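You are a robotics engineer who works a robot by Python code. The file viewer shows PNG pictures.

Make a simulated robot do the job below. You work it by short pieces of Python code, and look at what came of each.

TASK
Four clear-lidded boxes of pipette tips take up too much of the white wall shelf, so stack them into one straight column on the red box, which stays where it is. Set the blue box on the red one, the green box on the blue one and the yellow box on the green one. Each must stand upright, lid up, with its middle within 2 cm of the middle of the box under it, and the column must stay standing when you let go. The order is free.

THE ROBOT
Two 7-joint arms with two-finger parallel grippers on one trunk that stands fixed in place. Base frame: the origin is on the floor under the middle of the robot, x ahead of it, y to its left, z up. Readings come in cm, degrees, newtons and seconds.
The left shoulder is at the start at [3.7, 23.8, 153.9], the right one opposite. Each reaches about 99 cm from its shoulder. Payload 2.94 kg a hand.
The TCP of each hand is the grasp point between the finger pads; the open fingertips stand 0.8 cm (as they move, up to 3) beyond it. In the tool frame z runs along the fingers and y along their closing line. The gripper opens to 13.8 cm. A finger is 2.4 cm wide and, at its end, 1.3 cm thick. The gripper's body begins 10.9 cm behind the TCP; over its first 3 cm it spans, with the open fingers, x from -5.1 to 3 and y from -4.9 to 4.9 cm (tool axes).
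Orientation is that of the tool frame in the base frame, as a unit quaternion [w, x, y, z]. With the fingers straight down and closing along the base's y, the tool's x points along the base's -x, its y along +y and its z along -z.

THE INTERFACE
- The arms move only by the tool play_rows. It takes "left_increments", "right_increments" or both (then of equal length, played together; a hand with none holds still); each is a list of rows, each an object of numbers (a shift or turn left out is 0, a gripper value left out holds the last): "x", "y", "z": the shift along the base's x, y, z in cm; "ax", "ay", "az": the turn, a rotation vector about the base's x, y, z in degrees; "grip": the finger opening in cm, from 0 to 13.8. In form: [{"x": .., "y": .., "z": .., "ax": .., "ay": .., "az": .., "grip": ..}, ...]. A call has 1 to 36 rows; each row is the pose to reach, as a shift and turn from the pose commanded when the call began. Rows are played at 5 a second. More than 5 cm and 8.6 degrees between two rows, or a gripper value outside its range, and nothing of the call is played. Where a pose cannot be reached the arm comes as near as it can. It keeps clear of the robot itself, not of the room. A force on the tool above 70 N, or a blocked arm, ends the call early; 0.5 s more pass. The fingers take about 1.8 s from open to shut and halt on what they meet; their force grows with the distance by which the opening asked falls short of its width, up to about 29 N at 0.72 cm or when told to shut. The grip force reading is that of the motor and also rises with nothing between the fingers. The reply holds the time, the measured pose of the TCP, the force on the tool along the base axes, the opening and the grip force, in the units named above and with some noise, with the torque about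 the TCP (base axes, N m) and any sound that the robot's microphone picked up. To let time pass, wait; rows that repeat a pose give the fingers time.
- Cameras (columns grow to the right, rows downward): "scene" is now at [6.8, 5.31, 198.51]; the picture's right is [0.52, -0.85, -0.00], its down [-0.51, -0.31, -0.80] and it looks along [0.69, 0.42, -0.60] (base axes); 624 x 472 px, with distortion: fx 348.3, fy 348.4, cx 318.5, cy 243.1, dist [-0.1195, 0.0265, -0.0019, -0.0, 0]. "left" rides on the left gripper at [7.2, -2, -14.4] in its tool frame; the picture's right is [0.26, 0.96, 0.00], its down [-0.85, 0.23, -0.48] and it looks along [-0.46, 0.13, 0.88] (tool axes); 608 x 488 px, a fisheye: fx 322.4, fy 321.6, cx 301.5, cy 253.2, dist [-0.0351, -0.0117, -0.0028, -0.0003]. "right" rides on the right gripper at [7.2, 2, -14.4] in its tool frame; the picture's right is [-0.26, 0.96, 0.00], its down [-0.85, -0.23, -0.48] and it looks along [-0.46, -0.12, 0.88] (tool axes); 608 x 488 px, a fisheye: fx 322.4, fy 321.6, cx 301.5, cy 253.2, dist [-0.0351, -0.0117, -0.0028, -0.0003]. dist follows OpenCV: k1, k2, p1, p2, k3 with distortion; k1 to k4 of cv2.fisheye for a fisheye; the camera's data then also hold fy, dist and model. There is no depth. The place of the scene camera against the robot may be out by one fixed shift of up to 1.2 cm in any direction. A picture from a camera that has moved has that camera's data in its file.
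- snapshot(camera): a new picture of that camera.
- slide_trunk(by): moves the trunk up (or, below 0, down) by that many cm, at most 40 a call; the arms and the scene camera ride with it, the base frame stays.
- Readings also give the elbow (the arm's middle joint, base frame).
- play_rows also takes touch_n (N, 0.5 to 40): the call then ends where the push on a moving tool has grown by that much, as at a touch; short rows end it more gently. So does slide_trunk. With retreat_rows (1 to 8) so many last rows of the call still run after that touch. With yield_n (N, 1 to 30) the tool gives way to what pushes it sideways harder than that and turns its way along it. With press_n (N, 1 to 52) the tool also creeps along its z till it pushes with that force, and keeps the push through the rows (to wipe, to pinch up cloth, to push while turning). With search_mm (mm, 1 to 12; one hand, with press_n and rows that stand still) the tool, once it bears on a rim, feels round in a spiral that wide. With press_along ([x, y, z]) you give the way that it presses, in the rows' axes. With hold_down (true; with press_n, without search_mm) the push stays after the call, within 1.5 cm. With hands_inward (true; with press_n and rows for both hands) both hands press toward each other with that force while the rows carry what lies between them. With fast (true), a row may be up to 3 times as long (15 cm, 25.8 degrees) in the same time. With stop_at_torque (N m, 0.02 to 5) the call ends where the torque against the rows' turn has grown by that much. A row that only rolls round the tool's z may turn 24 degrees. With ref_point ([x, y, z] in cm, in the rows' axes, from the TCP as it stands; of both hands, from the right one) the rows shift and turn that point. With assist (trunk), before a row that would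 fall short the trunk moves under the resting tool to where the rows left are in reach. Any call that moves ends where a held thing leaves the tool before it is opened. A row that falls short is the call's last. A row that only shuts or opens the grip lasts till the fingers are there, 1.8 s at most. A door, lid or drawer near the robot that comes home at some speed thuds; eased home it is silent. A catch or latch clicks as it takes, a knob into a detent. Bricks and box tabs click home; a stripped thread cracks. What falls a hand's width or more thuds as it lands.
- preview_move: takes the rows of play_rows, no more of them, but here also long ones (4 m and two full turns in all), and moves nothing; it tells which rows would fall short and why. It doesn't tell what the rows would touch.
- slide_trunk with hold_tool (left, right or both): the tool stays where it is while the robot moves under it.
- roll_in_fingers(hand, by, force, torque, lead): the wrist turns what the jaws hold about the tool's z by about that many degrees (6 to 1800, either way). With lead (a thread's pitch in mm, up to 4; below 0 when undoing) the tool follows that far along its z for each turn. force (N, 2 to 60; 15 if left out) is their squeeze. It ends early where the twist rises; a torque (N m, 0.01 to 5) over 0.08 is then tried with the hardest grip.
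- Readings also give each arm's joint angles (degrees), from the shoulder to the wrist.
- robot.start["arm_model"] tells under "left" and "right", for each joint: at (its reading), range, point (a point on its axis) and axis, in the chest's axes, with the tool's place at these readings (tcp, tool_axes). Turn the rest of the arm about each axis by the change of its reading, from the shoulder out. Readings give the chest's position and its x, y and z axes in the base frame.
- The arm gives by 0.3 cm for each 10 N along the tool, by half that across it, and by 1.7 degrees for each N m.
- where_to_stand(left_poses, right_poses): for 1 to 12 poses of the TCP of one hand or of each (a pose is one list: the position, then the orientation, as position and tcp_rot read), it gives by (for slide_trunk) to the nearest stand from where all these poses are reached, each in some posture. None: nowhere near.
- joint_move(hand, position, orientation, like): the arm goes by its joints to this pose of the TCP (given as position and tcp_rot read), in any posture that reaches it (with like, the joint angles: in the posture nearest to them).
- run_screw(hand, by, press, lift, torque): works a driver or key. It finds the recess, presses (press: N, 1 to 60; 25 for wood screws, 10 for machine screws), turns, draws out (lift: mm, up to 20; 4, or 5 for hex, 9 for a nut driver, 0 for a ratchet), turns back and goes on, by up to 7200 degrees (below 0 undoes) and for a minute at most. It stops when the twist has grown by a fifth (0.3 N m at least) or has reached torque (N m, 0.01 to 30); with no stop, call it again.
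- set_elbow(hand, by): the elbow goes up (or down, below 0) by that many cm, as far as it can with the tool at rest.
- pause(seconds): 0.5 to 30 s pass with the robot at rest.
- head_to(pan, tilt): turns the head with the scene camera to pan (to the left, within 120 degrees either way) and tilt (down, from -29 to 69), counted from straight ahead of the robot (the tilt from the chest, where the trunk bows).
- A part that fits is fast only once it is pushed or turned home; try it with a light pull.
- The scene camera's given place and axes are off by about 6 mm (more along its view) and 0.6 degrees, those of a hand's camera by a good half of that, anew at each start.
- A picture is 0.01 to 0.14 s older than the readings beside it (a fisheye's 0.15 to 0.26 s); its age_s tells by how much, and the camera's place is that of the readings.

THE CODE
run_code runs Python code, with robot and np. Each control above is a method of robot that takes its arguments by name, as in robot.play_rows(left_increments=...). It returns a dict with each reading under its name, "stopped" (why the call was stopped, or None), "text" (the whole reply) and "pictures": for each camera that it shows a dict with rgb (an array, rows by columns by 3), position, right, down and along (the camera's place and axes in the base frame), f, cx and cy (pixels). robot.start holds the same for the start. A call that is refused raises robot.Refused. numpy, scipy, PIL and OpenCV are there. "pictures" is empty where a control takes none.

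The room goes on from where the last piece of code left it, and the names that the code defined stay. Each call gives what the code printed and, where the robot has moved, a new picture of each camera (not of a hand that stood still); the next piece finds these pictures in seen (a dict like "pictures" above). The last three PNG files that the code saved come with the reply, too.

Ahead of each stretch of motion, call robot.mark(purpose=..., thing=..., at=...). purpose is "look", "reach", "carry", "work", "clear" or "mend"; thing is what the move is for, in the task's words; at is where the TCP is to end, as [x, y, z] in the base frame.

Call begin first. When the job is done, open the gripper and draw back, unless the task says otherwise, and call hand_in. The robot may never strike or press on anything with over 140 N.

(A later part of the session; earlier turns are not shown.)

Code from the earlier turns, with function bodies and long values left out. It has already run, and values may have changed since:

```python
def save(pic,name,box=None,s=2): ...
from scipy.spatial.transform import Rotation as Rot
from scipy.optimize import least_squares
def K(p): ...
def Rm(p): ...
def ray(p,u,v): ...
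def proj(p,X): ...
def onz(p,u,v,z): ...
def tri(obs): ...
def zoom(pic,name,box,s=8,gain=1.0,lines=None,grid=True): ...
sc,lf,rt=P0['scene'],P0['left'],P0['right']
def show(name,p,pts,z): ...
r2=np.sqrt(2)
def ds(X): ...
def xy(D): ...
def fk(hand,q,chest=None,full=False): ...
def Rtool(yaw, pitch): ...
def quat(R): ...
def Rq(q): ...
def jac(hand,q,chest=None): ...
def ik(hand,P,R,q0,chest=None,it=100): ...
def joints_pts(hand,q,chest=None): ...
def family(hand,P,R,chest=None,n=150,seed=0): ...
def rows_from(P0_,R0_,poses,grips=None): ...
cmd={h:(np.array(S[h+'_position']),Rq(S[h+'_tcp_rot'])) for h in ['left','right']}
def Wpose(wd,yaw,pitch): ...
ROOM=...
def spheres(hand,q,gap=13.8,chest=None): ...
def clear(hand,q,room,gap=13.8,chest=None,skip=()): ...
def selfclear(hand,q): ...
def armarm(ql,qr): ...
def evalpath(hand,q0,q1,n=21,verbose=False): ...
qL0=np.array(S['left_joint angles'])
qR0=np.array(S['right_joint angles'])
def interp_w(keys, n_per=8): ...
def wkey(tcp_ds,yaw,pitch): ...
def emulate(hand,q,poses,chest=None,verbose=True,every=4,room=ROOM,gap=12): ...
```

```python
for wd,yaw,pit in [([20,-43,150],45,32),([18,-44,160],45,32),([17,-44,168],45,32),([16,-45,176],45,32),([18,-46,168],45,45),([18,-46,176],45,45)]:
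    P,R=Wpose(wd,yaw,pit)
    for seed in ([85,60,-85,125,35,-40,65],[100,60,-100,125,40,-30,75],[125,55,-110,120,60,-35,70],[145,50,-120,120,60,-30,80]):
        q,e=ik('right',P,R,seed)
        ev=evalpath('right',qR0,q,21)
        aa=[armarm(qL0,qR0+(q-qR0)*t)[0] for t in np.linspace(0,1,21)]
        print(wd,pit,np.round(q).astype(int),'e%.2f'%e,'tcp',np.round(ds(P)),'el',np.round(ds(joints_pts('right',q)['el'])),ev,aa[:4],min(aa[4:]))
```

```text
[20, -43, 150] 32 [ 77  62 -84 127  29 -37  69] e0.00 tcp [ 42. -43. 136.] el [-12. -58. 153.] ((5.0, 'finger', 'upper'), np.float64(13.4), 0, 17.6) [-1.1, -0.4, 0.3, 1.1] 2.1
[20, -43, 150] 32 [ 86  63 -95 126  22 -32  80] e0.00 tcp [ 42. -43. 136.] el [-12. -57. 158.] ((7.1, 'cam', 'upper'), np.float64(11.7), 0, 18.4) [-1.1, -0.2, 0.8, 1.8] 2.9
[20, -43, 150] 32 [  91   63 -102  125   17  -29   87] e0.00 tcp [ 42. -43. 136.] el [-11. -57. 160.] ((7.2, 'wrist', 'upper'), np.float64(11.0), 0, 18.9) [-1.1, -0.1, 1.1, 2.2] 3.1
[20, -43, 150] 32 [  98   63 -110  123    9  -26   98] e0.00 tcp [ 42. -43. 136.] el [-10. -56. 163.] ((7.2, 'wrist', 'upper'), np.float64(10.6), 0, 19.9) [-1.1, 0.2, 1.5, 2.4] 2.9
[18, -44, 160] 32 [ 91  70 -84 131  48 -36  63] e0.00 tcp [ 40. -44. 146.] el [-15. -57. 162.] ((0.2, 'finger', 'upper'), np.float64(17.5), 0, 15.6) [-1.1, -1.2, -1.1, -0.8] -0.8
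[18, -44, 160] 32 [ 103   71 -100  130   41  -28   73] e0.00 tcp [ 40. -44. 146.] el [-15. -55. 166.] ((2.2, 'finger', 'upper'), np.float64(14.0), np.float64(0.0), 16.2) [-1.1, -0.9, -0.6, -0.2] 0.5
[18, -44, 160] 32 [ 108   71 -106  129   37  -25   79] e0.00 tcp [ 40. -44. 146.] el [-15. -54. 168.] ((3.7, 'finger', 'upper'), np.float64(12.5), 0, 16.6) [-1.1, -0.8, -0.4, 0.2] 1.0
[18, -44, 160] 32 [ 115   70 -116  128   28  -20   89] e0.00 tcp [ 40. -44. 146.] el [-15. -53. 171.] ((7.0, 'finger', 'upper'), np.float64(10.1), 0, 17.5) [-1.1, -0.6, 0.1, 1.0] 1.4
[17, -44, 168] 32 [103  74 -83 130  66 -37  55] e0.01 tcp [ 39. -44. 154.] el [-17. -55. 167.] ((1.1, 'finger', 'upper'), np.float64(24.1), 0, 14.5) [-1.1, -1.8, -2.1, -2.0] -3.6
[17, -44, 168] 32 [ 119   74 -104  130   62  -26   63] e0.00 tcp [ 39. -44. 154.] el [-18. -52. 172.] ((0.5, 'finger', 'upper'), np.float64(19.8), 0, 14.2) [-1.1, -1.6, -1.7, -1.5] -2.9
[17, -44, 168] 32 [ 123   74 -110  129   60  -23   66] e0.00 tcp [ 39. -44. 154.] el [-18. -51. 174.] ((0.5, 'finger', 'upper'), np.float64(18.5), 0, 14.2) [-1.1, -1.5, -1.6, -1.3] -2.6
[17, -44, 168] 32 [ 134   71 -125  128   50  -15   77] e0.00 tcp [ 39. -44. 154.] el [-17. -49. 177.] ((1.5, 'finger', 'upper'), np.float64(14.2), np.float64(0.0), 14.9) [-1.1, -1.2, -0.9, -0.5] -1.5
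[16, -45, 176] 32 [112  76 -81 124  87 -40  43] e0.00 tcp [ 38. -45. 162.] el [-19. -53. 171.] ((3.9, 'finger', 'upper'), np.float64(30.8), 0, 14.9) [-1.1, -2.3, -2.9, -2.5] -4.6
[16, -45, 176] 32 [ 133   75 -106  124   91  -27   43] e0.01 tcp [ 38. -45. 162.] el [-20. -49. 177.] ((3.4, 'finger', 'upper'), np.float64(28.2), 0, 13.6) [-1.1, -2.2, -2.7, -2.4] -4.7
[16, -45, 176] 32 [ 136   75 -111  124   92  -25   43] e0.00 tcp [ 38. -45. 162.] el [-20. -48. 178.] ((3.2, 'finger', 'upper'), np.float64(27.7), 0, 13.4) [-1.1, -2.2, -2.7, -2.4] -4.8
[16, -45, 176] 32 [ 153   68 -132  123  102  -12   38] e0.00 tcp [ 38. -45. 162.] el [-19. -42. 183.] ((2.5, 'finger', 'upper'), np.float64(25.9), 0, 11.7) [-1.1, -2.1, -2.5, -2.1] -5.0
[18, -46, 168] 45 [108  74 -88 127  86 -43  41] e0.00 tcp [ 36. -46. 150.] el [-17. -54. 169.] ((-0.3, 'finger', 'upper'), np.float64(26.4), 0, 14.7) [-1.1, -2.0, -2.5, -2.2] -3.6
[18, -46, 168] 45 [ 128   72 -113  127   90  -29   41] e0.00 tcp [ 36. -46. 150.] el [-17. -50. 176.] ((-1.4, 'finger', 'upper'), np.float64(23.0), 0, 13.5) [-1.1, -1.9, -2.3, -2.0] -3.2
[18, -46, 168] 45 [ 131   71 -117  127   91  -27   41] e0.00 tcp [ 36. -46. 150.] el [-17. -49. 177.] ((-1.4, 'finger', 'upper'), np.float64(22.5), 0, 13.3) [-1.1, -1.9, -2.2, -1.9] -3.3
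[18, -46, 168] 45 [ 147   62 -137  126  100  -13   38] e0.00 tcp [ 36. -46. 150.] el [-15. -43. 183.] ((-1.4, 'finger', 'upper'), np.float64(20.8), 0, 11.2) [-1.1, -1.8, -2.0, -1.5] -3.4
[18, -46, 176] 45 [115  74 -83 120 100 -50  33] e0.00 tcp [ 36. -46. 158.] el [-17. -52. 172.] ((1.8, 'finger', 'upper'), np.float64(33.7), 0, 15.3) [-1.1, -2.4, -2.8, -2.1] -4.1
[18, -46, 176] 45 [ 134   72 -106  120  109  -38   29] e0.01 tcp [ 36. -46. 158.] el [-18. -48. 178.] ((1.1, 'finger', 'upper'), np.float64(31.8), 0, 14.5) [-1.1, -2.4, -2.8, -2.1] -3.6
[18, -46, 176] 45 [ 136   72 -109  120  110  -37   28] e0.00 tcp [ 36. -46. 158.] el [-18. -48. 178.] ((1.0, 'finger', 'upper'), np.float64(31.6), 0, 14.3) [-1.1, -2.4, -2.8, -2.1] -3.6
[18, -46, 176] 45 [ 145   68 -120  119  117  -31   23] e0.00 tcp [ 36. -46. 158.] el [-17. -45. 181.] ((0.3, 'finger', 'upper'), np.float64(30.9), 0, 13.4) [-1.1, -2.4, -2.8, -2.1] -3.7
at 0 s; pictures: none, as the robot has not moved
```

```python
def fl(a): return [float(x) for x in a]
def report(r,hands=('left','right')):
    print('t',r.get('time_s'),'stopped',r.get('stopped'),'chest',r.get('chest position'))
    for h in hands:
        if h+'_position' not in r: continue
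        R=Rq(r[h+'_tcp_rot']); z=R[:,2]
        print(h,'tcp_ds',ds(r[h+'_position']),'yaw %.1f pitch %.1f roll %.1f'%(np.degrees(np.arctan2(-R[0,1],R[1,1])),np.degrees(np.arcsin(-z[2])),np.degrees(np.arcsin(R[2,1]))),
          'q',r[h+'_joint angles'],'el',ds(r[h+'_elbow']),'F',r[h+'_ft_force'],'T',r[h+'_ft_torque'],'gap',r[h+'_finger_gap'],'gf',r[h+'_grip_force'])
    extra=[k for k in r if not any(k.startswith(p) for p in ('left_','right_','chest','pictures','text','stopped','time_s','trunk travel','head'))]
    for k in extra: print(k,r[k])
P,R=Wpose([20,-43,150],45,32)
robot.mark(purpose='reach',thing='green box',at=fl(P))
r=robot.joint_move(hand='right',position=fl(P),orientation=quat(R),like=[91,63,-102,125,17,-29,87])
report(r); print(r['text'])
cmd['right']=(P,R)
```

```text
t 4.7 stopped None chest [0.03, -0.05, 150.48]
left tcp_ds [ 42.55   7.32 165.11] yaw -0.1 pitch 90.0 roll 0.0 q [132.2, -7.1, 66.0, 121.1, 28.4, 115.0, 67.7] el [ 23.45 -17.64 173.6 ] F [-0.2, -0.6, -0.4] T [-0.02, -0.02, 0.0] gap 13.8 gf 0.1
right tcp_ds [ 41.92 -43.1  136.26] yaw 44.9 pitch 32.0 roll -0.2 q [91.1, 63.5, -101.8, 125.0, 16.8, -29.4, 87.3] el [-11.33 -57.05 159.69] F [0.4, 0.5, 0.8] T [-0.03, -0.01, -0.02] gap 13.79 gf 0.1
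time_s: 4.7
left_position: [24.91, 35.26, 165.11]
left_tcp_rot: [0.0, 0.001, 1.0, 0.0]
left_ft_force: [-0.2, -0.6, -0.4]
left_ft_torque: [-0.02, -0.02, 0.0]
left_finger_gap: 13.8
left_grip_force: 0.1
left_joint angles: [132.2, -7.1, 66.0, 121.1, 28.4, 115.0, 67.7]
left_elbow: [29.06, 4.11, 173.6]
right_position: [60.12, -0.83, 136.26]
right_tcp_rot: [0.449, -0.335, 0.808, 0.184]
right_ft_force: [0.4, 0.5, 0.8]
right_ft_torque: [-0.03, -0.01, -0.02]
right_finger_gap: 13.79
right_grip_force: 0.1
right_joint angles: [91.1, 63.5, -101.8, 125.0, 16.8, -29.4, 87.3]
right_elbow: [32.33, -48.35, 159.69]
trunk travel left (down, up): [-67.5, 5.9]
chest position: [0.03, -0.05, 150.48]
chest axes: [[1.0, 0.0, -0.0012], [0.0, 1.0, 0.0001], [0.0012, -0.0001, 1.0]]
head pan, tilt: [31.4, 36.5]
at 5 s; pictures: scene, right
```

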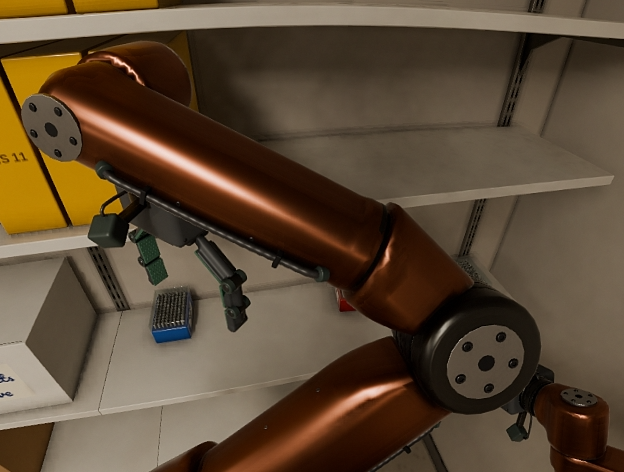

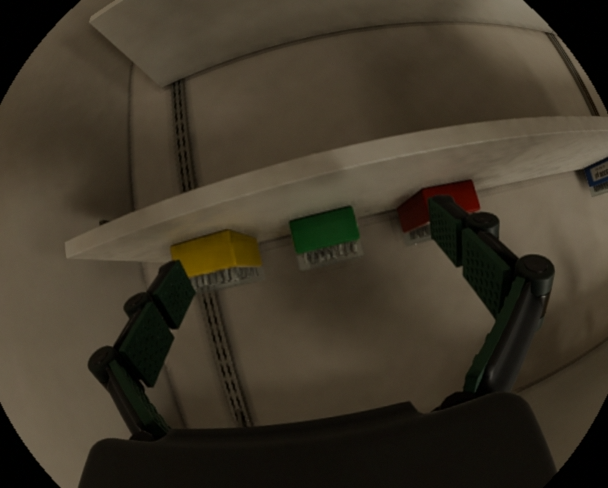

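```python
rt1=seen['right']; sc1=seen['scene']
print({a:b for a,b in rt1.items() if a!='rgb'})
def avgsnap(cam,n=6):
    ps=[robot.snapshot(camera=cam)['pictures'][cam] for i in range(n)]
    p=dict(ps[-1]); p['rgb']=np.mean([q['rgb'].astype(float) for q in ps],0).round().astype(np.uint8)
    for k in ('position','right','down','along'): p[k]=np.mean([q[k] for q in ps],0)
    return p
rt1=avgsnap('right')
zoom(rt1,'a.png',(160,215,280,305),10,1.9)
zoom(rt1,'b.png',(275,190,375,280),10,1.9)
zoom(rt1,'c.png',(385,165,495,255),10,1.9)
```

```text
{'position': array([ 47.2 , -10.73, 137.82]), 'right': array([-0.58,  0.78,  0.22]), 'down': array([ 0.19, -0.13,  0.97]), 'along': array([ 0.79,  0.61, -0.08]), 'f': 322.4, 'cx': 301.5, 'cy': 253.2, 'fy': 321.6, 'dist': array([-0.04, -0.01, -0.  , -0.  ]), 'model': 'fisheye', 'age_s': 0.227}
at 5 s; pictures: a.png, b.png, c.png
```

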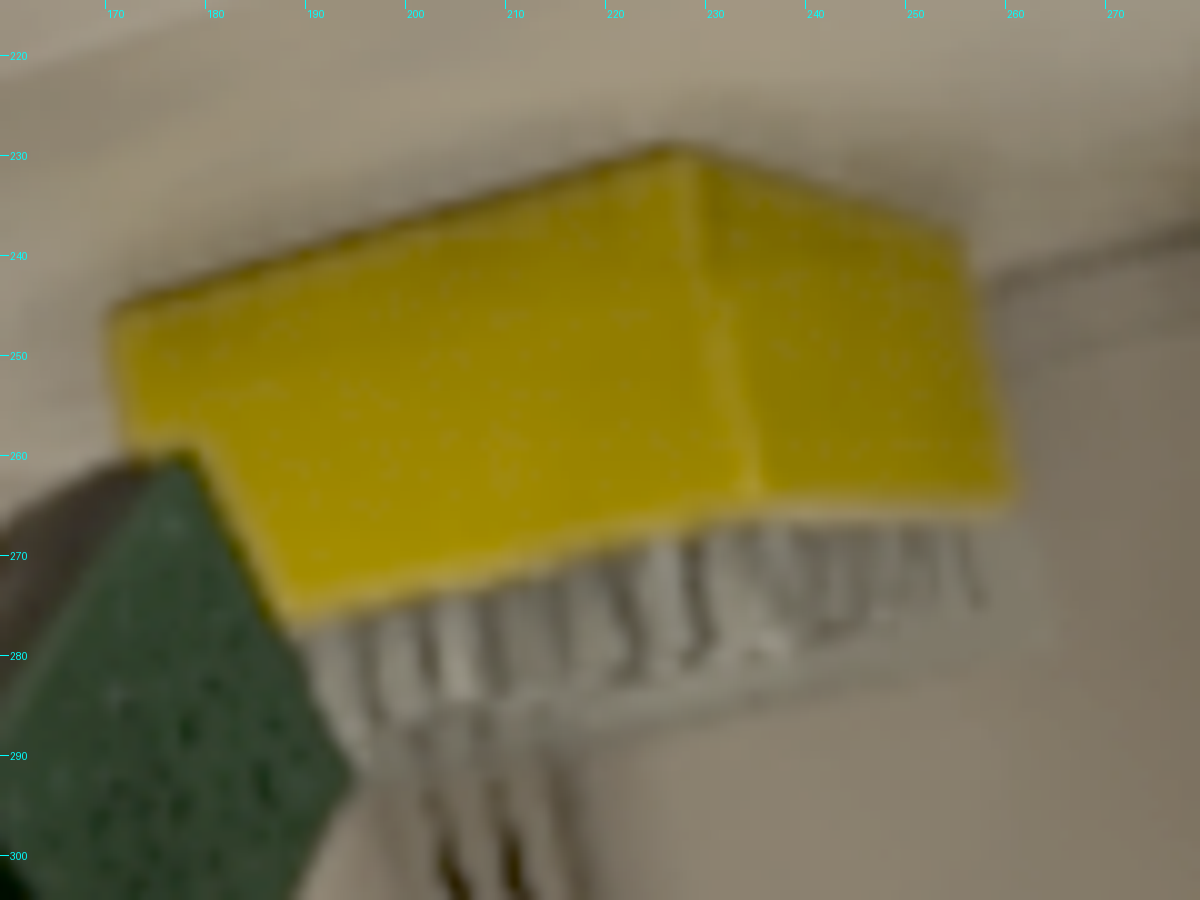

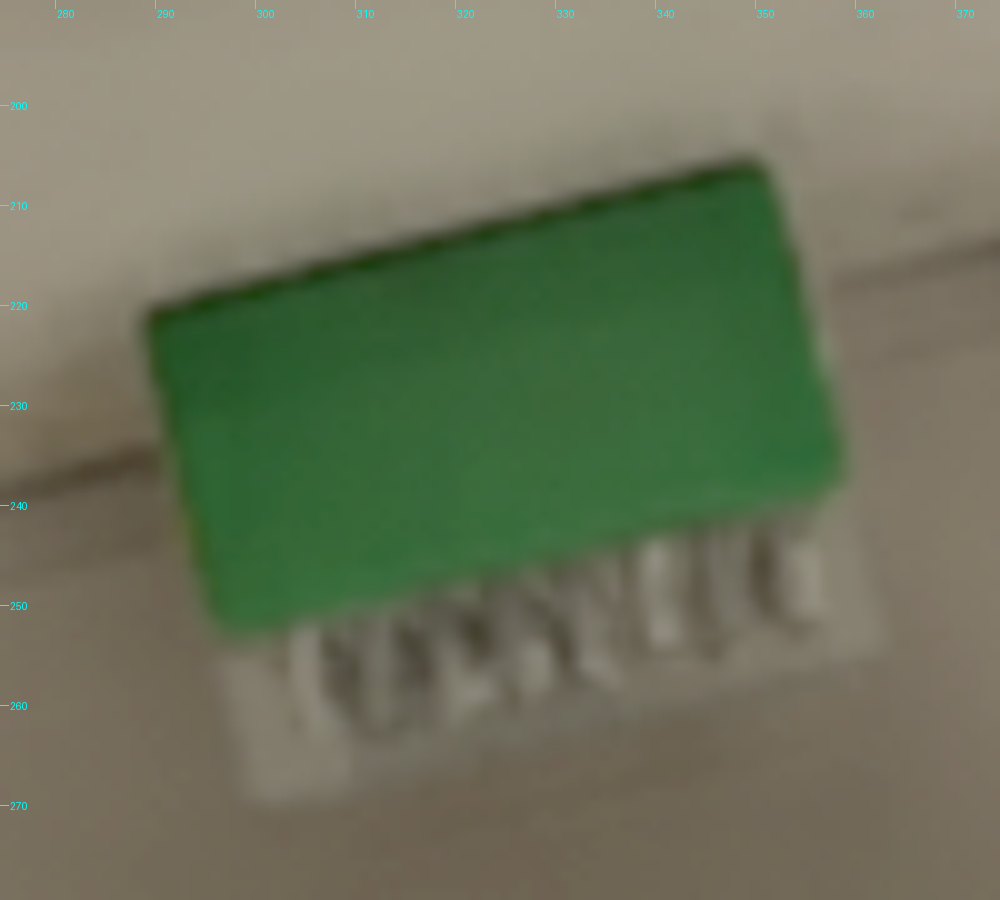

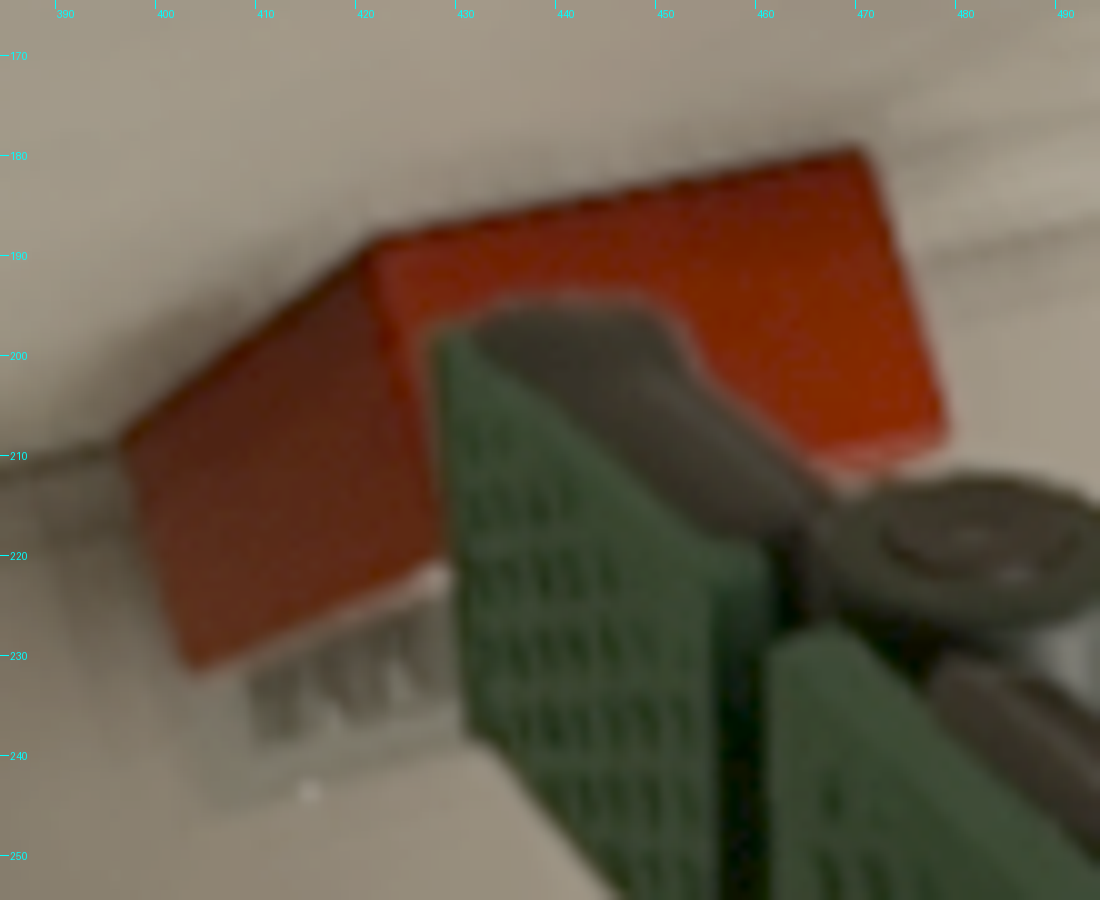

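```python
OBS=[]  # (pic, camname, box, corner, u, v)
def add(p,cam,box,d):
    for c,(u,v) in d.items(): OBS.append((p,cam,box,c,u,v))
add(rt1,'right','green',dict(FR0=(288.7,220.3),FL0=(351,204.5),FR1=(296,254),FL1=(359.3,238),FR2=(299.5,270.5),FL2=(363,254.5)))
add(rt1,'right','yellow',dict(FR0=(170,245),FL0=(227.5,228.7),BL0=(255.7,238),FL1=(235,266),BL1=(261.3,265.7)))
add(rt1,'right','red',dict(FR0=(421,188),FL0=(471,178.7),BR0=(396.3,208),BR1=(403,232),FL1=(480,208.7),BR2=(405.5,246)))
add(rt,'right','green',dict(FL0=(428.2,330.5),FR0=(397.3,361),FL1=(435.5,349.5),FR1=(402,379.5),BL0=(469.5,350)))
add(rt,'right','yellow',dict(FL0=(352.8,375),FR0=(327.5,399),BL0=(400.5,391),FL1=(355.5,395)))
add(rt,'right','red',dict(FR0=(464.3,287)))
add(lf,'left','green',dict(FL0=(175.2,344.3),FR0=(154,353.3),FL1=(170.5,358.3),FR1=(149,365.5),BL0=(207.5,375.5),BL1=(204.5,388)))
add(lf,'left','yellow',dict(FL0=(124.7,346.3)))
add(lf,'left','red',dict(FL0=(235.8,320.5),FR0=(204,330.5),BL0=(262.5,358.5),FR1=(199.7,344),FL1=(232.5,335),BL1=(261,371.5)))
add(lf,'left','blue',dict(FL0=(450.3,215.5),FR0=(411.7,235.7),FL1=(460.3,225.3),FR1=(419.2,246),BL2=(480,283)))
add(sc,'scene','blue',dict(FL0=(156.3,342.5),FR0=(190.4,337.3),FL1=(151.8,331.2),FR1=(186.3,326.5),BL2=(154.3,289.7),BR2=(189,285.5)))
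add(sc,'scene','red',dict(FL0=(339.7,311)))
NAMES=['blue','red','green','yellow']; CAMS=['left','right','scene']
def corner(pose,z0,dim,c):
    L,W,hb,H=dim; u=-L/2 if c[0]=='F' else L/2; v=W/2 if c[1]=='L' else -W/2; h=[0,hb,H][int(c[2])]
    a=np.radians(pose[2]); cen=xy([pose[0],pose[1],z0])
    return cen+[u*np.cos(a)-v*np.sin(a),u*np.sin(a)+v*np.cos(a),h]
def fixcam(p,e):
    R=Rm(p); q=dict(p); q['position']=p['position']+R@e[:3]; R2=R@Rot.from_rotvec(np.radians(e[3:])).as_matrix()
    q['right'],q['down'],q['along']=R2.T; return q
def unpack(x):
    return x[0],x[1:5],{n:x[5+3*i:8+3*i] for i,n in enumerate(NAMES)},{c:x[17+6*i:23+6*i] for i,c in enumerate(CAMS)}
def resid(x,detail=False):
    z0,dim,B,E=unpack(x); r=[]
    for p,cam,box,c,u,v in OBS:
        e=proj(fixcam(p,E[cam]),corner(B[box],z0,dim,c))[0]-[u,v]; r+=list(e/0.6)
        if detail and np.abs(e).max()>1: print(cam,box,c,e)
    for c in CAMS:
        sp,sa=(0.7,0.4) if c=='scene' else (0.2,0.22)
        r+=list(E[c][:3]/sp)+list(E[c][3:]/sa)
    return np.array(r)
x0=np.r_[131,12,8,4,6.3,71.3,20.6,46,71.2,-25.7,38,70.8,-42.3,45,65.7,-56.5,45,np.zeros(18)]
def solve():
    global x0,Z0,DIM,B,E
    s=least_squares(resid,x0,loss='soft_l1'); x0=s.x; Z0,DIM,B,E=unpack(x0)
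    sd=np.sqrt(np.diag(np.linalg.inv(s.jac.T@s.jac)))
    print('z0',Z0,'dim',DIM,'\n',B,'\n',E,'\nsd',sd[:17]); resid(x0,True)
solve()
```

```text
z0 130.3382809365702 dim [11.93  8.08  4.29  6.41] 
 {'blue': array([71.69, 20.71, 45.19]), 'red': array([ 71.56, -26.  ,  37.65]), 'green': array([ 71.42, -42.72,  44.43]), 'yellow': array([ 66.37, -57.21,  44.64])} 
 {'left': array([0.01, 0.  , 0.16, 0.03, 0.08, 0.08]), 'right': array([-0.03,  0.01, -0.09,  0.06,  0.06,  0.31]), 'scene': array([ 0.23,  0.54, -0.54, -0.28,  0.1 , -0.4 ])} 
sd [0.18 0.1  0.05 0.05 0.07 0.23 0.27 0.56 0.13 0.17 0.41 0.15 0.17 0.5  0.18 0.21 0.41]
right yellow FL1 [-0.12 -1.42]
right red BR1 [0.09 1.32]
right green FL1 [ 0.56 -1.15]
scene blue BR2 [-2.31 -0.22]
at 5 s; pictures: none, as the robot has not moved
```

```python
C=lambda p,c: fixcam(p,E[c])
def ond(p,u,v,dd):
    d=ray(p,u,v); t=(dd*r2-p['position'][0]-p['position'][1])/(d[0]+d[1]); return ds(p['position']+t*d)
print('front sc',ds([onz(C(sc,'scene'),u,v,Z0) for u,v in [(0,425),(99,410),(200,393),(310,373)]])[:,0])
print('front lf',ds([onz(C(lf,'left'),u,v,Z0) for u,v in [(471,114),(400,144),(300,191),(200,250),(115,305)]])[:,0])
print('front rt',ds([onz(C(rt,'right'),u,v,Z0) for u,v in [(262,403),(329,318),(430,196),(535,20)]])[:,0])
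print('corner',ds(tri([(C(rt,'right'),262,403),(C(rt1,'right'),66,258)])[0]))
print('back sc',ds([onz(C(sc,'scene'),u,v,Z0) for u,v in [(122,311),(200,299),(300,284)]])[:,0])
print('back rt1',ds([onz(C(rt1,'right'),u,v,Z0) for u,v in [(270,240),(365,216.5),(390,210)]])[:,0])
for u,v in [(40,240),(40,253),(400,199),(400,207),(610,176),(610,184)]: print(ond(C(sc,'scene'),u,v,50.3))
print('lf lower edge',[ond(C(lf,'left'),u,v,50.3) for u,v in [(410,400),(450,380.5),(530,339),(590,297)]])
print('rt1 upper back',[ond(C(rt1,'right'),u,v,78.5) for u,v in [(530,385),(560,370)]])
def path_rows(hand,keys,speed=2.2,aspeed=5.0,nmin=3,ease=True,grips=None,mode='w',start=None,rest=0):
    """smooth path through keys (wrist d,s,z,yaw,pitch); speed cm/row peak"""
    from scipy.interpolate import PchipInterpolator
    K_=np.array(keys,float)
    seg=np.maximum(np.linalg.norm(np.diff(np.array([Wpose(k[:3],k[3],k[4])[0] for k in K_]),axis=0),axis=1)/speed,np.linalg.norm(np.diff(K_[:,3:],axis=0),axis=1)/aspeed)
    seg=np.maximum(seg,np.linalg.norm(np.diff(K_[:,:3],axis=0),axis=1)/speed)
    tt=np.r_[0,np.cumsum(seg)]; f=PchipInterpolator(tt,K_,axis=0)
    n=max(nmin,int(np.ceil(tt[-1]*(1.25 if ease else 1))))
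    return resample(f,tt[-1],n,ease)
def resample(f,T,n,ease=True):
    u=np.arange(1,n+1)/n
    if ease:
        a=0.2; v=1/(1-a)
        u=np.where(u<a,v*u*u/(2*a),np.where(u>1-a,1-v*(1-u)**2/(2*a),v*(u-a/2)))
    return [Wpose(k[:3],k[3],k[4]) for k in f(u*T)]
def curkey(hand):
    P,R=cmd[hand]; w=ds(P-25.7*R[:,2]); yaw=np.degrees(np.arctan2(-R[0,1],R[1,1])); pit=np.degrees(np.arctan2(-R[2,2],-R[2,0])); return [*w,yaw,pit]
print(curkey('left'),curkey('right'))
pl=path_rows('left',[curkey('left'),[38.3,7.6,191,35,83]])
qs=emulate('left',qL0,pl,every=1,room=ROOM)
print([clear('left',q,ROOM) for q in qs])
print(robot.preview_move(left_increments=rows_from(*cmd['left'],pl))['text'])
# clearance while the trunk sinks
print(min(clear('left',qs[-1],ROOM,chest=[0,0,150.48-d]) for d in range(0,31)),min(clear('right',np.array(r['right_joint angles']),ROOM,chest=[0,0,150.48-d]) for d in range(0,31)))
```

```text
front sc [49.9  49.96 50.16 50.04]
front lf [50.36 49.92 49.31 49.63 49.95]
front rt [50.25 49.43 50.54 50.62]
corner [ 50.29 -69.75 130.04]
back sc [78.32 78.59 78.5 ]
back rt1 [78.42 78.44 77.81]
[ 50.3   27.   172.49]
[ 50.3   27.94 170.43]
[ 50.3  -24.36 171.95]
[ 50.3  -24.59 170.49]
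[ 50.3  -69.53 172.  ]
[ 50.3  -70.75 170.16]
lf lower edge [array([ 50.3 ,   9.27, 170.57]), array([ 50.3 ,  11.51, 170.46]), array([ 50.3 ,  16.27, 170.6 ]), array([ 50.3 ,  20.89, 170.7 ])]
rt1 upper back [array([ 78.5 ,  -9.58, 169.65]), array([ 78.5 ,  -0.98, 169.83])]
[np.float64(42.518330752747104), np.float64(7.360981592151962), np.float64(190.82999999999998), np.float64(-0.11459152082900123), np.float64(90.0)] [np.float64(19.999999999999996), np.float64(-42.99999999999999), np.float64(150.0), np.float64(45.0), np.float64(32.0)]
0 [132  -7  66 122  28 115  69] e0.0 tcp [ 42.   7. 165.] el [ 23. -17. 174.] fe [ 36.  10. 191.] (1.7, 'body', 'binders')
1 [133  -8  66 122  29 115  73] e0.0 tcp [ 42.   7. 165.] el [ 23. -17. 174.] fe [ 36.  10. 191.] (2.0, 'body', 'binders')
2 [133  -8  65 123  29 115  78] e0.0 tcp [ 42.   7. 165.] el [ 23. -18. 174.] fe [ 35.  10. 191.] (2.4, 'body', 'binders')
3 [133  -9  65 123  29 115  83] e0.0 tcp [ 42.   7. 165.] el [ 22. -18. 174.] fe [ 35.  10. 191.] (2.9, 'body', 'binders')
4 [133  -9  64 124  29 115  87] e0.0 tcp [ 42.   7. 165.] el [ 22. -18. 173.] fe [ 34.  10. 190.] (3.4, 'body', 'binders')
5 [132  -9  62 124  30 115  92] e0.0 tcp [ 42.   7. 165.] el [ 22. -18. 173.] fe [ 33.  10. 190.] (3.9, 'body', 'binders')
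6 [132 -10  61 125  30 115  96] e0.0 tcp [ 42.   7. 165.] el [ 22. -18. 173.] fe [ 33.  10. 190.] (4.4, 'body', 'binders')
7 [131 -10  60 125  30 115  99] e0.0 tcp [ 41.   7. 165.] el [ 22. -18. 173.] fe [ 32.  10. 190.] (4.9, 'body', 'binders')
8 [131 -10  59 125  30 115 100] e0.0 tcp [ 41.   7. 165.] el [ 22. -18. 172.] fe [ 32.  10. 190.] (5.1, 'body', 'binders')
[(0.4, 'finger', 'upper'), (1.1, 'finger', 'upper'), (1.9, 'finger', 'upper'), (2.8, 'finger', 'upper'), (3.4, 'body', 'binders'), (3.9, 'body', 'binders'), (4.4, 'body', 'binders'), (4.9, 'body', 'binders'), (5.1, 'body', 'binders')]
every row is in reach
(3.8, 'body', 'upper') (6.1, 'finger', 'shelf')
at 5 s; pictures: scene
```

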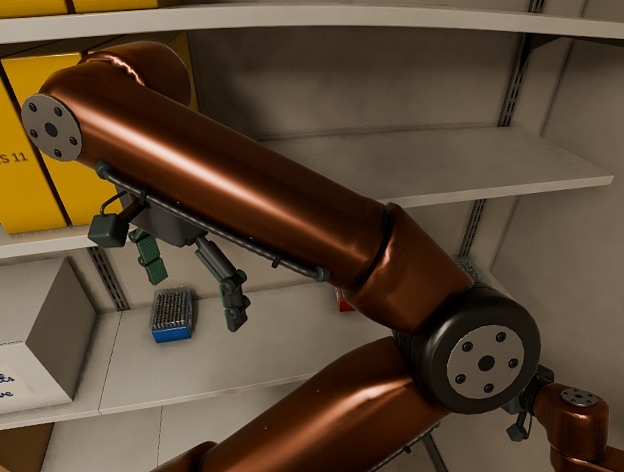

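```python
ROOM['shelf']=([50,-70,128.2],[78.5,140,130.4]); ROOM['upper']=([50,-70,170.1],[78.5,140,172.4])
def go(left=None,right=None,lg=None,rg=None,**kw):
    a={}
    if left is not None: a['left_increments']=rows_from(*cmd['left'],left,lg)
    if right is not None: a['right_increments']=rows_from(*cmd['right'],right,rg)
    res=robot.play_rows(**a,**kw)
    for h,p in (('left',left),('right',right)):
        if p is not None:
            if res['stopped'] is None: cmd[h]=p[-1]
            else: cmd[h]=(np.array(res[h+'_position']),Rq(res[h+'_tcp_rot']))
    report(res,[h for h,p in (('left',left),('right',right)) if p is not None]); return res
pl=path_rows('left',[curkey('left'),[37.6,7.8,191,38,83]],aspeed=6)
print(len(pl),robot.preview_move(left_increments=rows_from(*cmd['left'],pl))['text'])
robot.mark(purpose='reach',thing='blue box',at=fl(pl[-1][0]))
r=go(left=pl)
q=np.array(r['left_joint angles'])
c=min(clear('left',q,ROOM,chest=[0,0,150.48-d]) for d in range(0,29)); print(c)
if r['stopped'] is None and c[0]>3.5:
    robot.mark(purpose='reach',thing='blue box',at=fl(pl[-1][0]-[0,0,28]))
    r=robot.slide_trunk(by=-28); report(r); print(r['text'])
```

```text
9 every row is in reach
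t 7.2 stopped None chest [0.13, 0.0, 150.57]
left tcp_ds [ 40.71   7.23 165.65] yaw 38.3 pitch 83.1 roll 0.0 q [139.7, -12.6, 68.0, 126.0, 28.5, 109.2, 110.6] el [ 17.3  -16.91 174.78] F [0.4, 0.1, -1.4] T [0.01, 0.01, -0.03] gap 13.8 gf 0.0
left joints allow a turn about the tool's z of [300.0, -70.0]
(5.0, 'body', 'upper')
t 11.3 stopped None chest [2.22, 0.0, 122.24]
left tcp_ds [ 40.75   7.28 137.66] yaw 38.1 pitch 83.0 roll -0.0 q [133.4, -7.4, 53.2, 126.1, 25.4, 115.3, 97.6] el [ 24.79 -19.63 144.48] F [-0.2, -0.8, 0.7] T [0.02, 0.02, -0.03] gap 13.8 gf 0.1
right tcp_ds [ 41.72 -43.09 108.32] yaw 44.9 pitch 32.0 roll -0.0 q [66.2, 60.0, -66.0, 131.7, 34.1, -48.5, 57.7] el [-12.08 -58.99 118.53] F [-1.0, -0.6, -0.7] T [-0.02, -0.02, 0.06] gap 13.79 gf 0.1
time_s: 11.3
left_position: [23.67, 33.96, 137.66]
left_tcp_rot: [0.058, -0.326, 0.943, 0.02]
left_ft_force: [-0.2, -0.8, 0.7]
left_ft_torque: [0.02, 0.02, -0.03]
left_finger_gap: 13.8
left_grip_force: 0.1
left_joint angles: [133.4, -7.4, 53.2, 126.1, 25.4, 115.3, 97.6]
left_elbow: [31.41, 3.65, 144.48]
right_position: [59.97, -0.97, 108.32]
right_tcp_rot: [0.448, -0.334, 0.808, 0.185]
right_ft_force: [-1.0, -0.6, -0.7]
right_ft_torque: [-0.02, -0.02, 0.06]
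right_finger_gap: 13.79
right_grip_force: 0.1
right_joint angles: [66.2, 60.0, -66.0, 131.7, 34.1, -48.5, 57.7]
right_elbow: [33.17, -50.26, 118.53]
trunk travel left (down, up): [-39.5, 33.9]
chest position: [2.22, 0.0, 122.24]
chest axes: [[0.9982, 0.0, -0.0601], [0.0, 1.0, 0.0002], [0.0601, -0.0002, 0.9982]]
head pan, tilt: [31.4, 36.5]
at 11 s; pictures: scene, right, left
```

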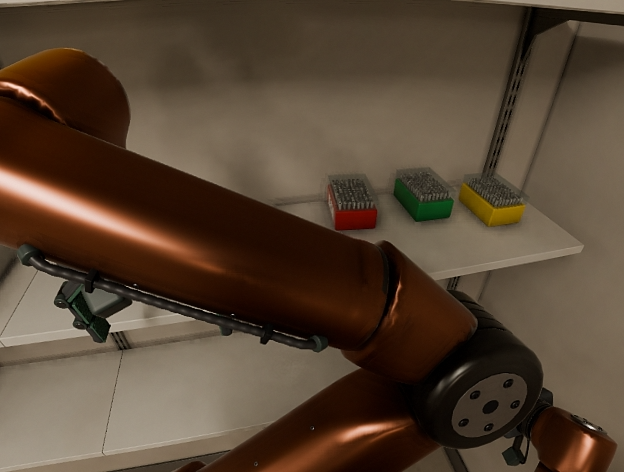

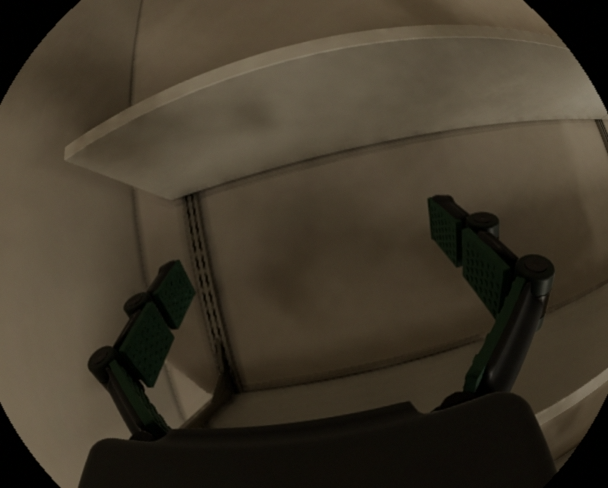

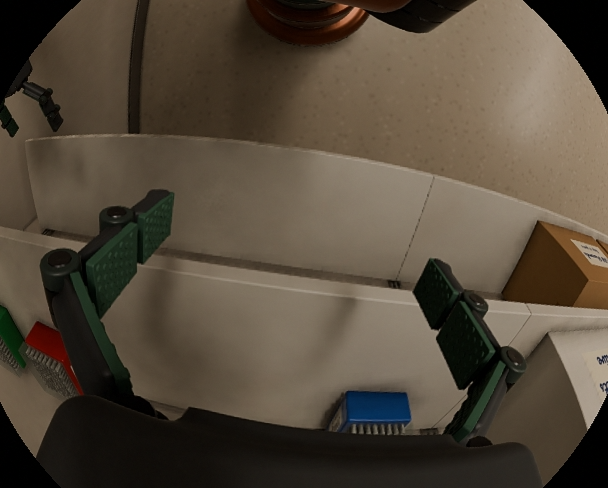

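```python
CH={'p':np.array(r['chest position']),'R':np.array(r['chest axes']).T}
_fk0=fk
def fk(hand,q,chest=None,full=False):
    p,T,pts,axs=_fk0(hand,q,[0,0,0],True)
    c=CH['p'] if chest is None else np.array(chest); Rc=CH['R']
    if full: return Rc@p+c,Rc@T,pts@Rc.T+c,axs@Rc.T
    return Rc@p+c,Rc@T
for h in ('left','right'):
    print(fk(h,r[h+'_joint angles'])[0],r[h+'_position'],joints_pts(h,r[h+'_joint angles'])['el'],r[h+'_elbow'])
cmd['left']=(np.array(r['left_position']),Rq(r['left_tcp_rot'])); cmd['right']=(np.array(r['right_position']),Rq(r['right_tcp_rot']))
sc2=avgsnap('scene',4); lf2=avgsnap('left',4)
zoom(sc2,'a.png',(315,160,425,240),10,1.6)
zoom(sc2,'b.png',(410,160,535,240),9,1.6)
zoom(lf2,'c.png',(320,380,425,445),10,1.5)
```

```text
[ 23.62  34.   137.63] [23.67, 33.96, 137.66] [ 31.35   3.57 144.51] [31.41, 3.65, 144.48]
[ 59.96  -0.86 108.4 ] [59.97, -0.97, 108.32] [ 33.45 -49.95 118.28] [33.17, -50.26, 118.53]
at 11 s; pictures: a.png, b.png, c.png
```

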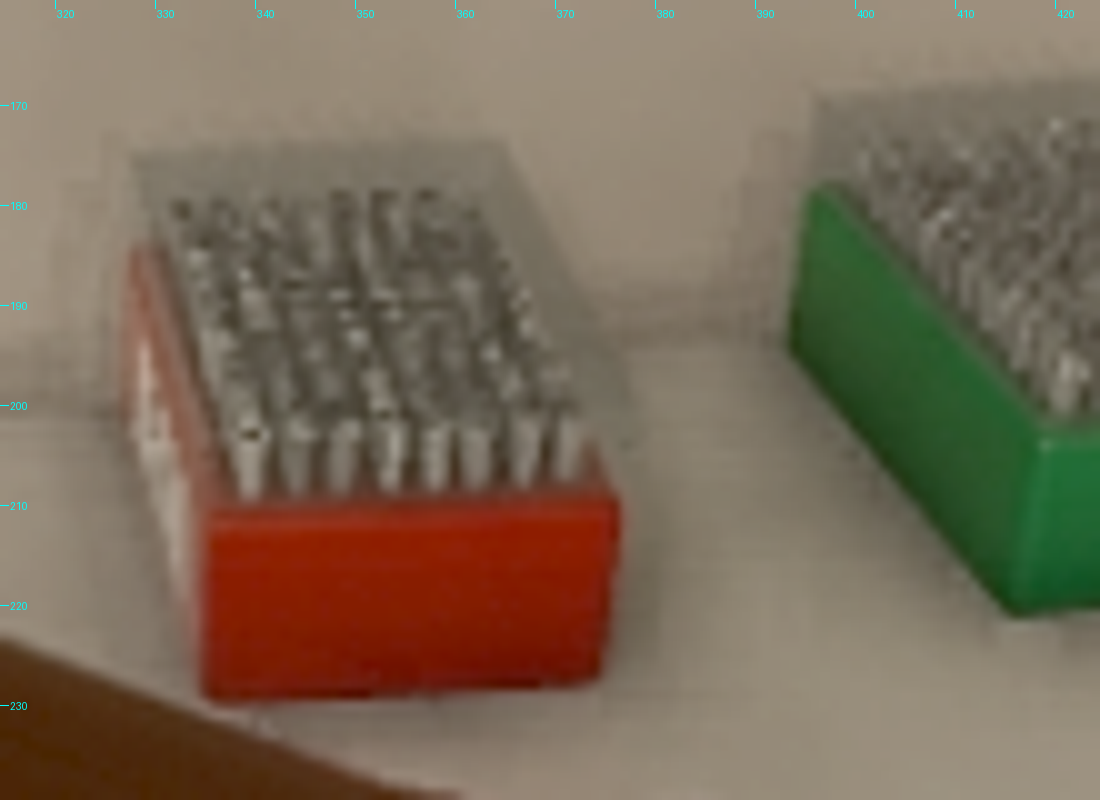

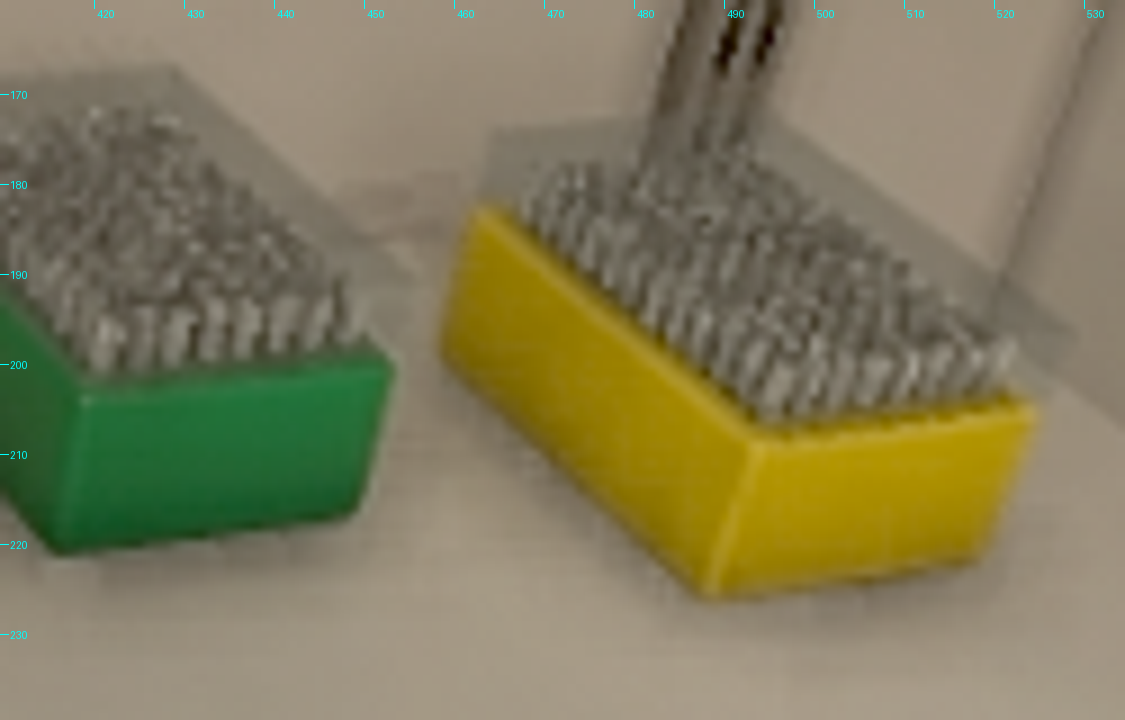

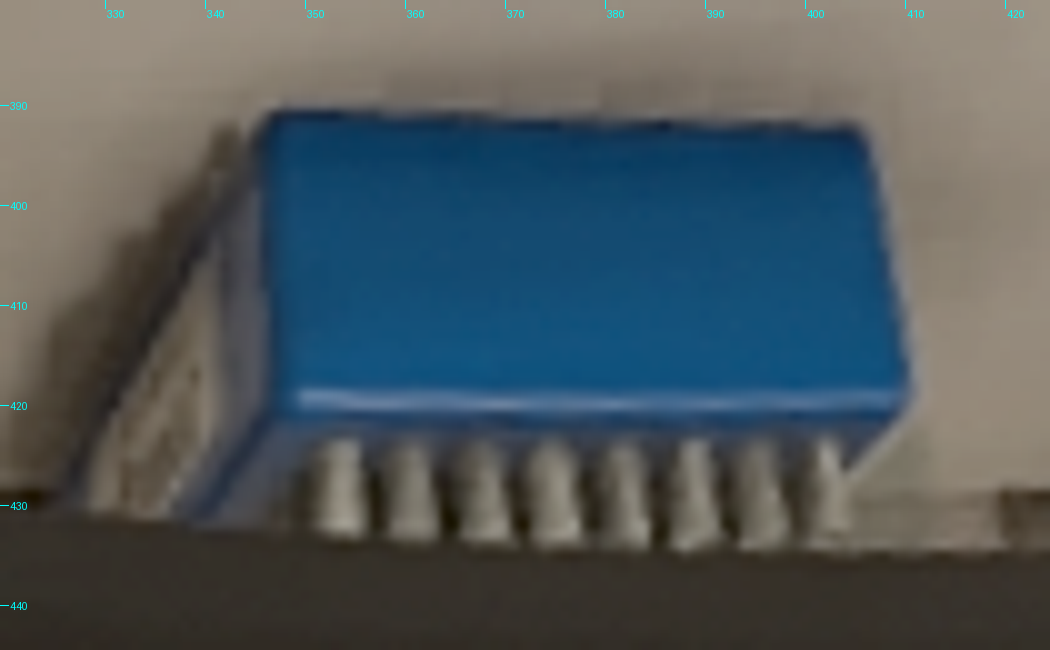

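```python
add(sc2,'scene','red',dict(FL0=(334.5,230),FR0=(374.8,228),FL1=(335.5,210.3),FR1=(376.8,208.7),BL2=(327.5,175),BR2=(364.7,173),BL0=(326.3,200.5)))
add(sc2,'scene','green',dict(FL0=(415.5,221.5),FR0=(449.3,217),FL1=(418.7,202.5),FR1=(453.6,199),BL2=(396,169),BR2=(428.8,166.3),BL0=(393.3,194.3),FR2=(456,190.5)))
add(sc2,'scene','yellow',dict(FL0=(488,226.5),FR0=(518.3,221.7),FL1=(493.7,208),FR1=(525,204),BL2=(463.8,174),BL0=(458,199),FR2=(529,196)))
add(lf2,'left','blue',dict(FR0=(346,390.3),FL0=(406,391.8),FR1=(346.8,420.7),FL1=(411.2,420.5)))
solve()
def tcp_on(box,off,h,z0=None):
    d,s,yaw=B[box]; a=np.radians(yaw-45)
    return np.array([d-off*np.cos(a),s-off*np.sin(a),(Z0 if z0 is None else z0)+h])
TH=36
gB=tcp_on('blue',2.3,3.3); print(gB)
qL=np.array(r['left_joint angles'])
keys=[curkey('left'),[41,10,161,43,58],wkey(gB+[-6,-4,8.5],B['blue'][2],TH+2),wkey(gB+[-2.5,0,7],B['blue'][2],TH)]
pl=path_rows('left',keys); print(len(pl))
qs=emulate('left',qL,pl,every=2)
print(robot.preview_move(left_increments=rows_from(*cmd['left'],pl))['text'])
k2=keys+[wkey(gB,B['blue'][2],TH),wkey(gB+[-1,-3,6],45,TH),wkey([68,0,141.5],42,TH),wkey(tcp_on('red',2.3,3.3+6.4+1.5),B['red'][2],TH),wkey(tcp_on('red',2.3,3.3+6.4),B['red'][2],TH),wkey(tcp_on('red',11,3.3+6.4+2),B['red'][2],TH)]
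pp=interp_w(k2,4)
qs=emulate('left',qL,pp,every=4)
print(robot.preview_move(left_increments=rows_from(*cmd['left'],pp))['text'])
```

```text
z0 130.36364296807452 dim [11.87  8.1   4.34  6.41] 
 {'blue': array([71.59, 20.42, 45.27]), 'red': array([ 71.53, -26.02,  37.75]), 'green': array([ 71.43, -42.73,  44.56]), 'yellow': array([ 66.35, -57.22,  44.81])} 
 {'left': array([ 0.01,  0.06,  0.47,  0.  , -0.04,  0.02]), 'right': array([-0.04,  0.05, -0.1 ,  0.05,  0.07,  0.29]), 'scene': array([ 0.24,  0.88, -0.13, -0.09,  0.14, -0.45])} 
sd [0.16 0.08 0.05 0.04 0.05 0.17 0.24 0.48 0.12 0.16 0.35 0.14 0.15 0.39 0.16 0.17 0.37]
right yellow FL1 [-0.07 -1.12]
right red BR1 [0.18 1.54]
left red BL1 [-0.25  1.01]
scene blue BR2 [-2.2  -0.25]
[ 69.29  20.41 133.66]
18
1 [133  -7  53 127  28 115  99] e0.0 tcp [ 42.   7. 138.] el [ 25. -20. 144.] fe [ 32.   9. 162.] (8.8, 'wrist', 'upper')
3 [130  -5  53 128  37 113 101] e0.0 tcp [ 46.   7. 138.] el [ 27. -20. 144.] fe [ 33.  10. 161.] (8.2, 'wrist', 'upper')
5 [128  -3  53 130  47 110 103] e0.0 tcp [ 50.   8. 138.] el [ 29. -20. 143.] fe [ 34.  11. 159.] (7.8, 'wrist', 'upper')
7 [126  -1  54 131  57 107 104] e0.0 tcp [ 54.   9. 139.] el [ 31. -19. 143.] fe [ 35.  12. 158.] (7.6, 'wrist', 'upper')
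9 [124   2  56 133  69 103 104] e0.0 tcp [ 58.  11. 140.] el [ 33. -19. 142.] fe [ 37.  13. 156.] (7.8, 'wrist', 'upper')
11 [123   6  58 135  80  99 102] e0.0 tcp [ 61.  14. 142.] el [ 36. -17. 143.] fe [ 38.  15. 154.] (8.3, 'wrist', 'upper')
13 [123  10  61 136  88  97  98] e0.0 tcp [ 64.  17. 142.] el [ 38. -16. 144.] fe [ 39.  18. 153.] (8.9, 'wrist', 'upper')
15 [123  14  66 135  94  95  95] e0.0 tcp [ 66.  19. 141.] el [ 40. -14. 144.] fe [ 41.  20. 151.] (9.2, 'elbow', 'shelf')
17 [122  16  67 134  95  95  95] e0.0 tcp [ 67.  20. 141.] el [ 41. -13. 144.] fe [ 42.  21. 150.] (8.8, 'elbow', 'shelf')
every row is in reach
3 [125   0  54 132  59 107 104] e0.0 tcp [ 55.  10. 139.] el [ 32. -19. 142.] fe [ 36.  12. 158.] (7.6, 'wrist', 'upper')
7 [123  10  61 136  87  97  99] e0.0 tcp [ 63.  16. 142.] el [ 38. -16. 143.] fe [ 39.  17. 153.] (8.8, 'wrist', 'upper')
11 [122  16  67 134  95  95  95] e0.0 tcp [ 67.  20. 141.] el [ 41. -13. 144.] fe [ 42.  21. 150.] (8.7, 'elbow', 'shelf')
15 [116  16  77 140 107  93  91] e0.0 tcp [ 69.  20. 134.] el [ 44. -14. 140.] fe [ 45.  20. 143.] (3.3, 'cam', 'shelf')
19 [120  12  69 135  98  94  98] e0.0 tcp [ 68.  17. 140.] el [ 40. -15. 142.] fe [ 44.  18. 150.] (7.3, 'elbow', 'shelf')
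23 [115  -8  65 130  96  93 122] e0.0 tcp [ 68.   0. 142.] el [ 32. -22. 134.] fe [ 44.   5. 152.] (8.6, 'wrist', 'upper')
27 [111 -20  65 104  98  88 157] e0.0 tcp [ 69. -26. 142.] el [ 26. -25. 129.] fe [ 48. -17. 155.] (8.3, 'wrist', 'upper')
31 [109 -21  65 106  99  87 157] e0.0 tcp [ 69. -26. 140.] el [ 25. -25. 128.] fe [ 48. -17. 153.] (9.7, 'cam', 'shelf')
35 [103 -23  45 113  96 103 156] e0.0 tcp [ 61. -25. 142.] el [ 25. -25. 125.] fe [ 39. -16. 155.] (11.2, 'wrist', 'upper')
every row is in reach
at 11 s; pictures: scene
```

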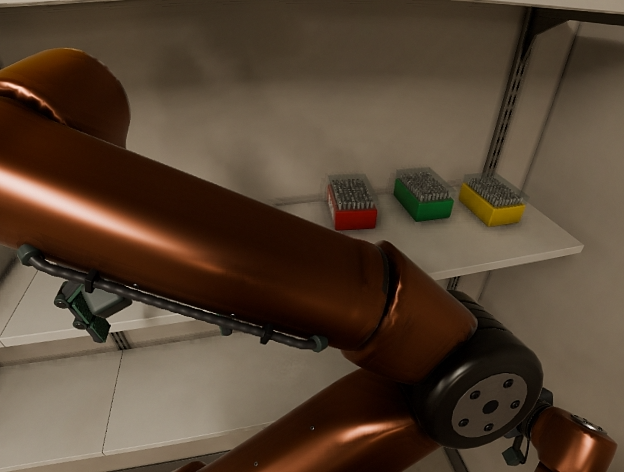

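```python
from scipy.interpolate import PchipInterpolator
def path_n(keys,n,ease=True):
    K_=np.array(keys,float)
    seg=np.maximum(np.linalg.norm(np.diff(np.array([Wpose(k[:3],k[3],k[4])[0] for k in K_]),axis=0),axis=1),np.linalg.norm(np.diff(K_[:,3:],axis=0),axis=1)*0.44)
    tt=np.r_[0,np.cumsum(seg)]; return resample(PchipInterpolator(tt,K_,axis=0),tt[-1],n,ease)
pr=path_n([curkey('right'),wkey([42,-44,138.5],44.6,32)],len(pl))
qR=np.array(r['right_joint angles'])
qsr=emulate('right',qR,pr,every=6)
print(min(armarm(q,qsr[-1]) for q in qs))
print(robot.preview_move(left_increments=rows_from(*cmd['left'],pl),right_increments=rows_from(*cmd['right'],pr))['text'])
robot.mark(purpose='reach',thing='blue box',at=fl(pl[-1][0]))
n=len(pl)
r=go(left=pl,right=pr,lg=list(np.linspace(13.8,11.5,n)),rg=list(np.linspace(13.8,11.0,n)))
print(clear('left',r['left_joint angles'],ROOM))
```

```text
5 [ 77  64 -63 133  49 -51  56] e0.0 tcp [ 42. -43. 117.] el [-11. -59. 125.] fe [ 17. -40. 126.] (12.2, 'elbow', 'side')
11 [ 92  67 -57 127  71 -55  49] e0.0 tcp [ 42. -44. 130.] el [-11. -58. 133.] fe [ 18. -39. 139.] (13.3, 'elbow', 'side')
17 [101  66 -54 118  84 -60  43] e0.0 tcp [ 42. -44. 138.] el [-10. -57. 137.] fe [ 18. -39. 148.] (14.7, 'elbow', 'side')
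(6.8, 'fore', 'finger')
every row is in reach
t 15.6 stopped None chest [2.2, -0.01, 122.5]
left tcp_ds [ 66.86  20.47 140.52] yaw 45.1 pitch 36.1 roll -0.1 q [131.9, 12.4, 74.1, 134.9, 92.5, 83.5, 93.5] el [ 35.94 -13.02 148.45] F [-0.6, 0.1, 0.1] T [-0.01, -0.02, -0.01] gap 11.5 gf 0.0
right tcp_ds [ 42.14 -43.84 138.63] yaw 44.4 pitch 32.0 roll -0.2 q [100.0, 64.7, -52.9, 118.5, 83.0, -60.9, 43.2] el [ -9.65 -56.82 137.08] F [0.2, -0.5, -0.7] T [0.0, 0.0, -0.03] gap 10.98 gf 0.1
left joints allow a turn about the tool's z of [260.0, -70.0]
right joints allow a turn about the tool's z of [130.0, -210.0]
(8.2, 'finger', 'shelf')
at 16 s; pictures: scene, right, left
```

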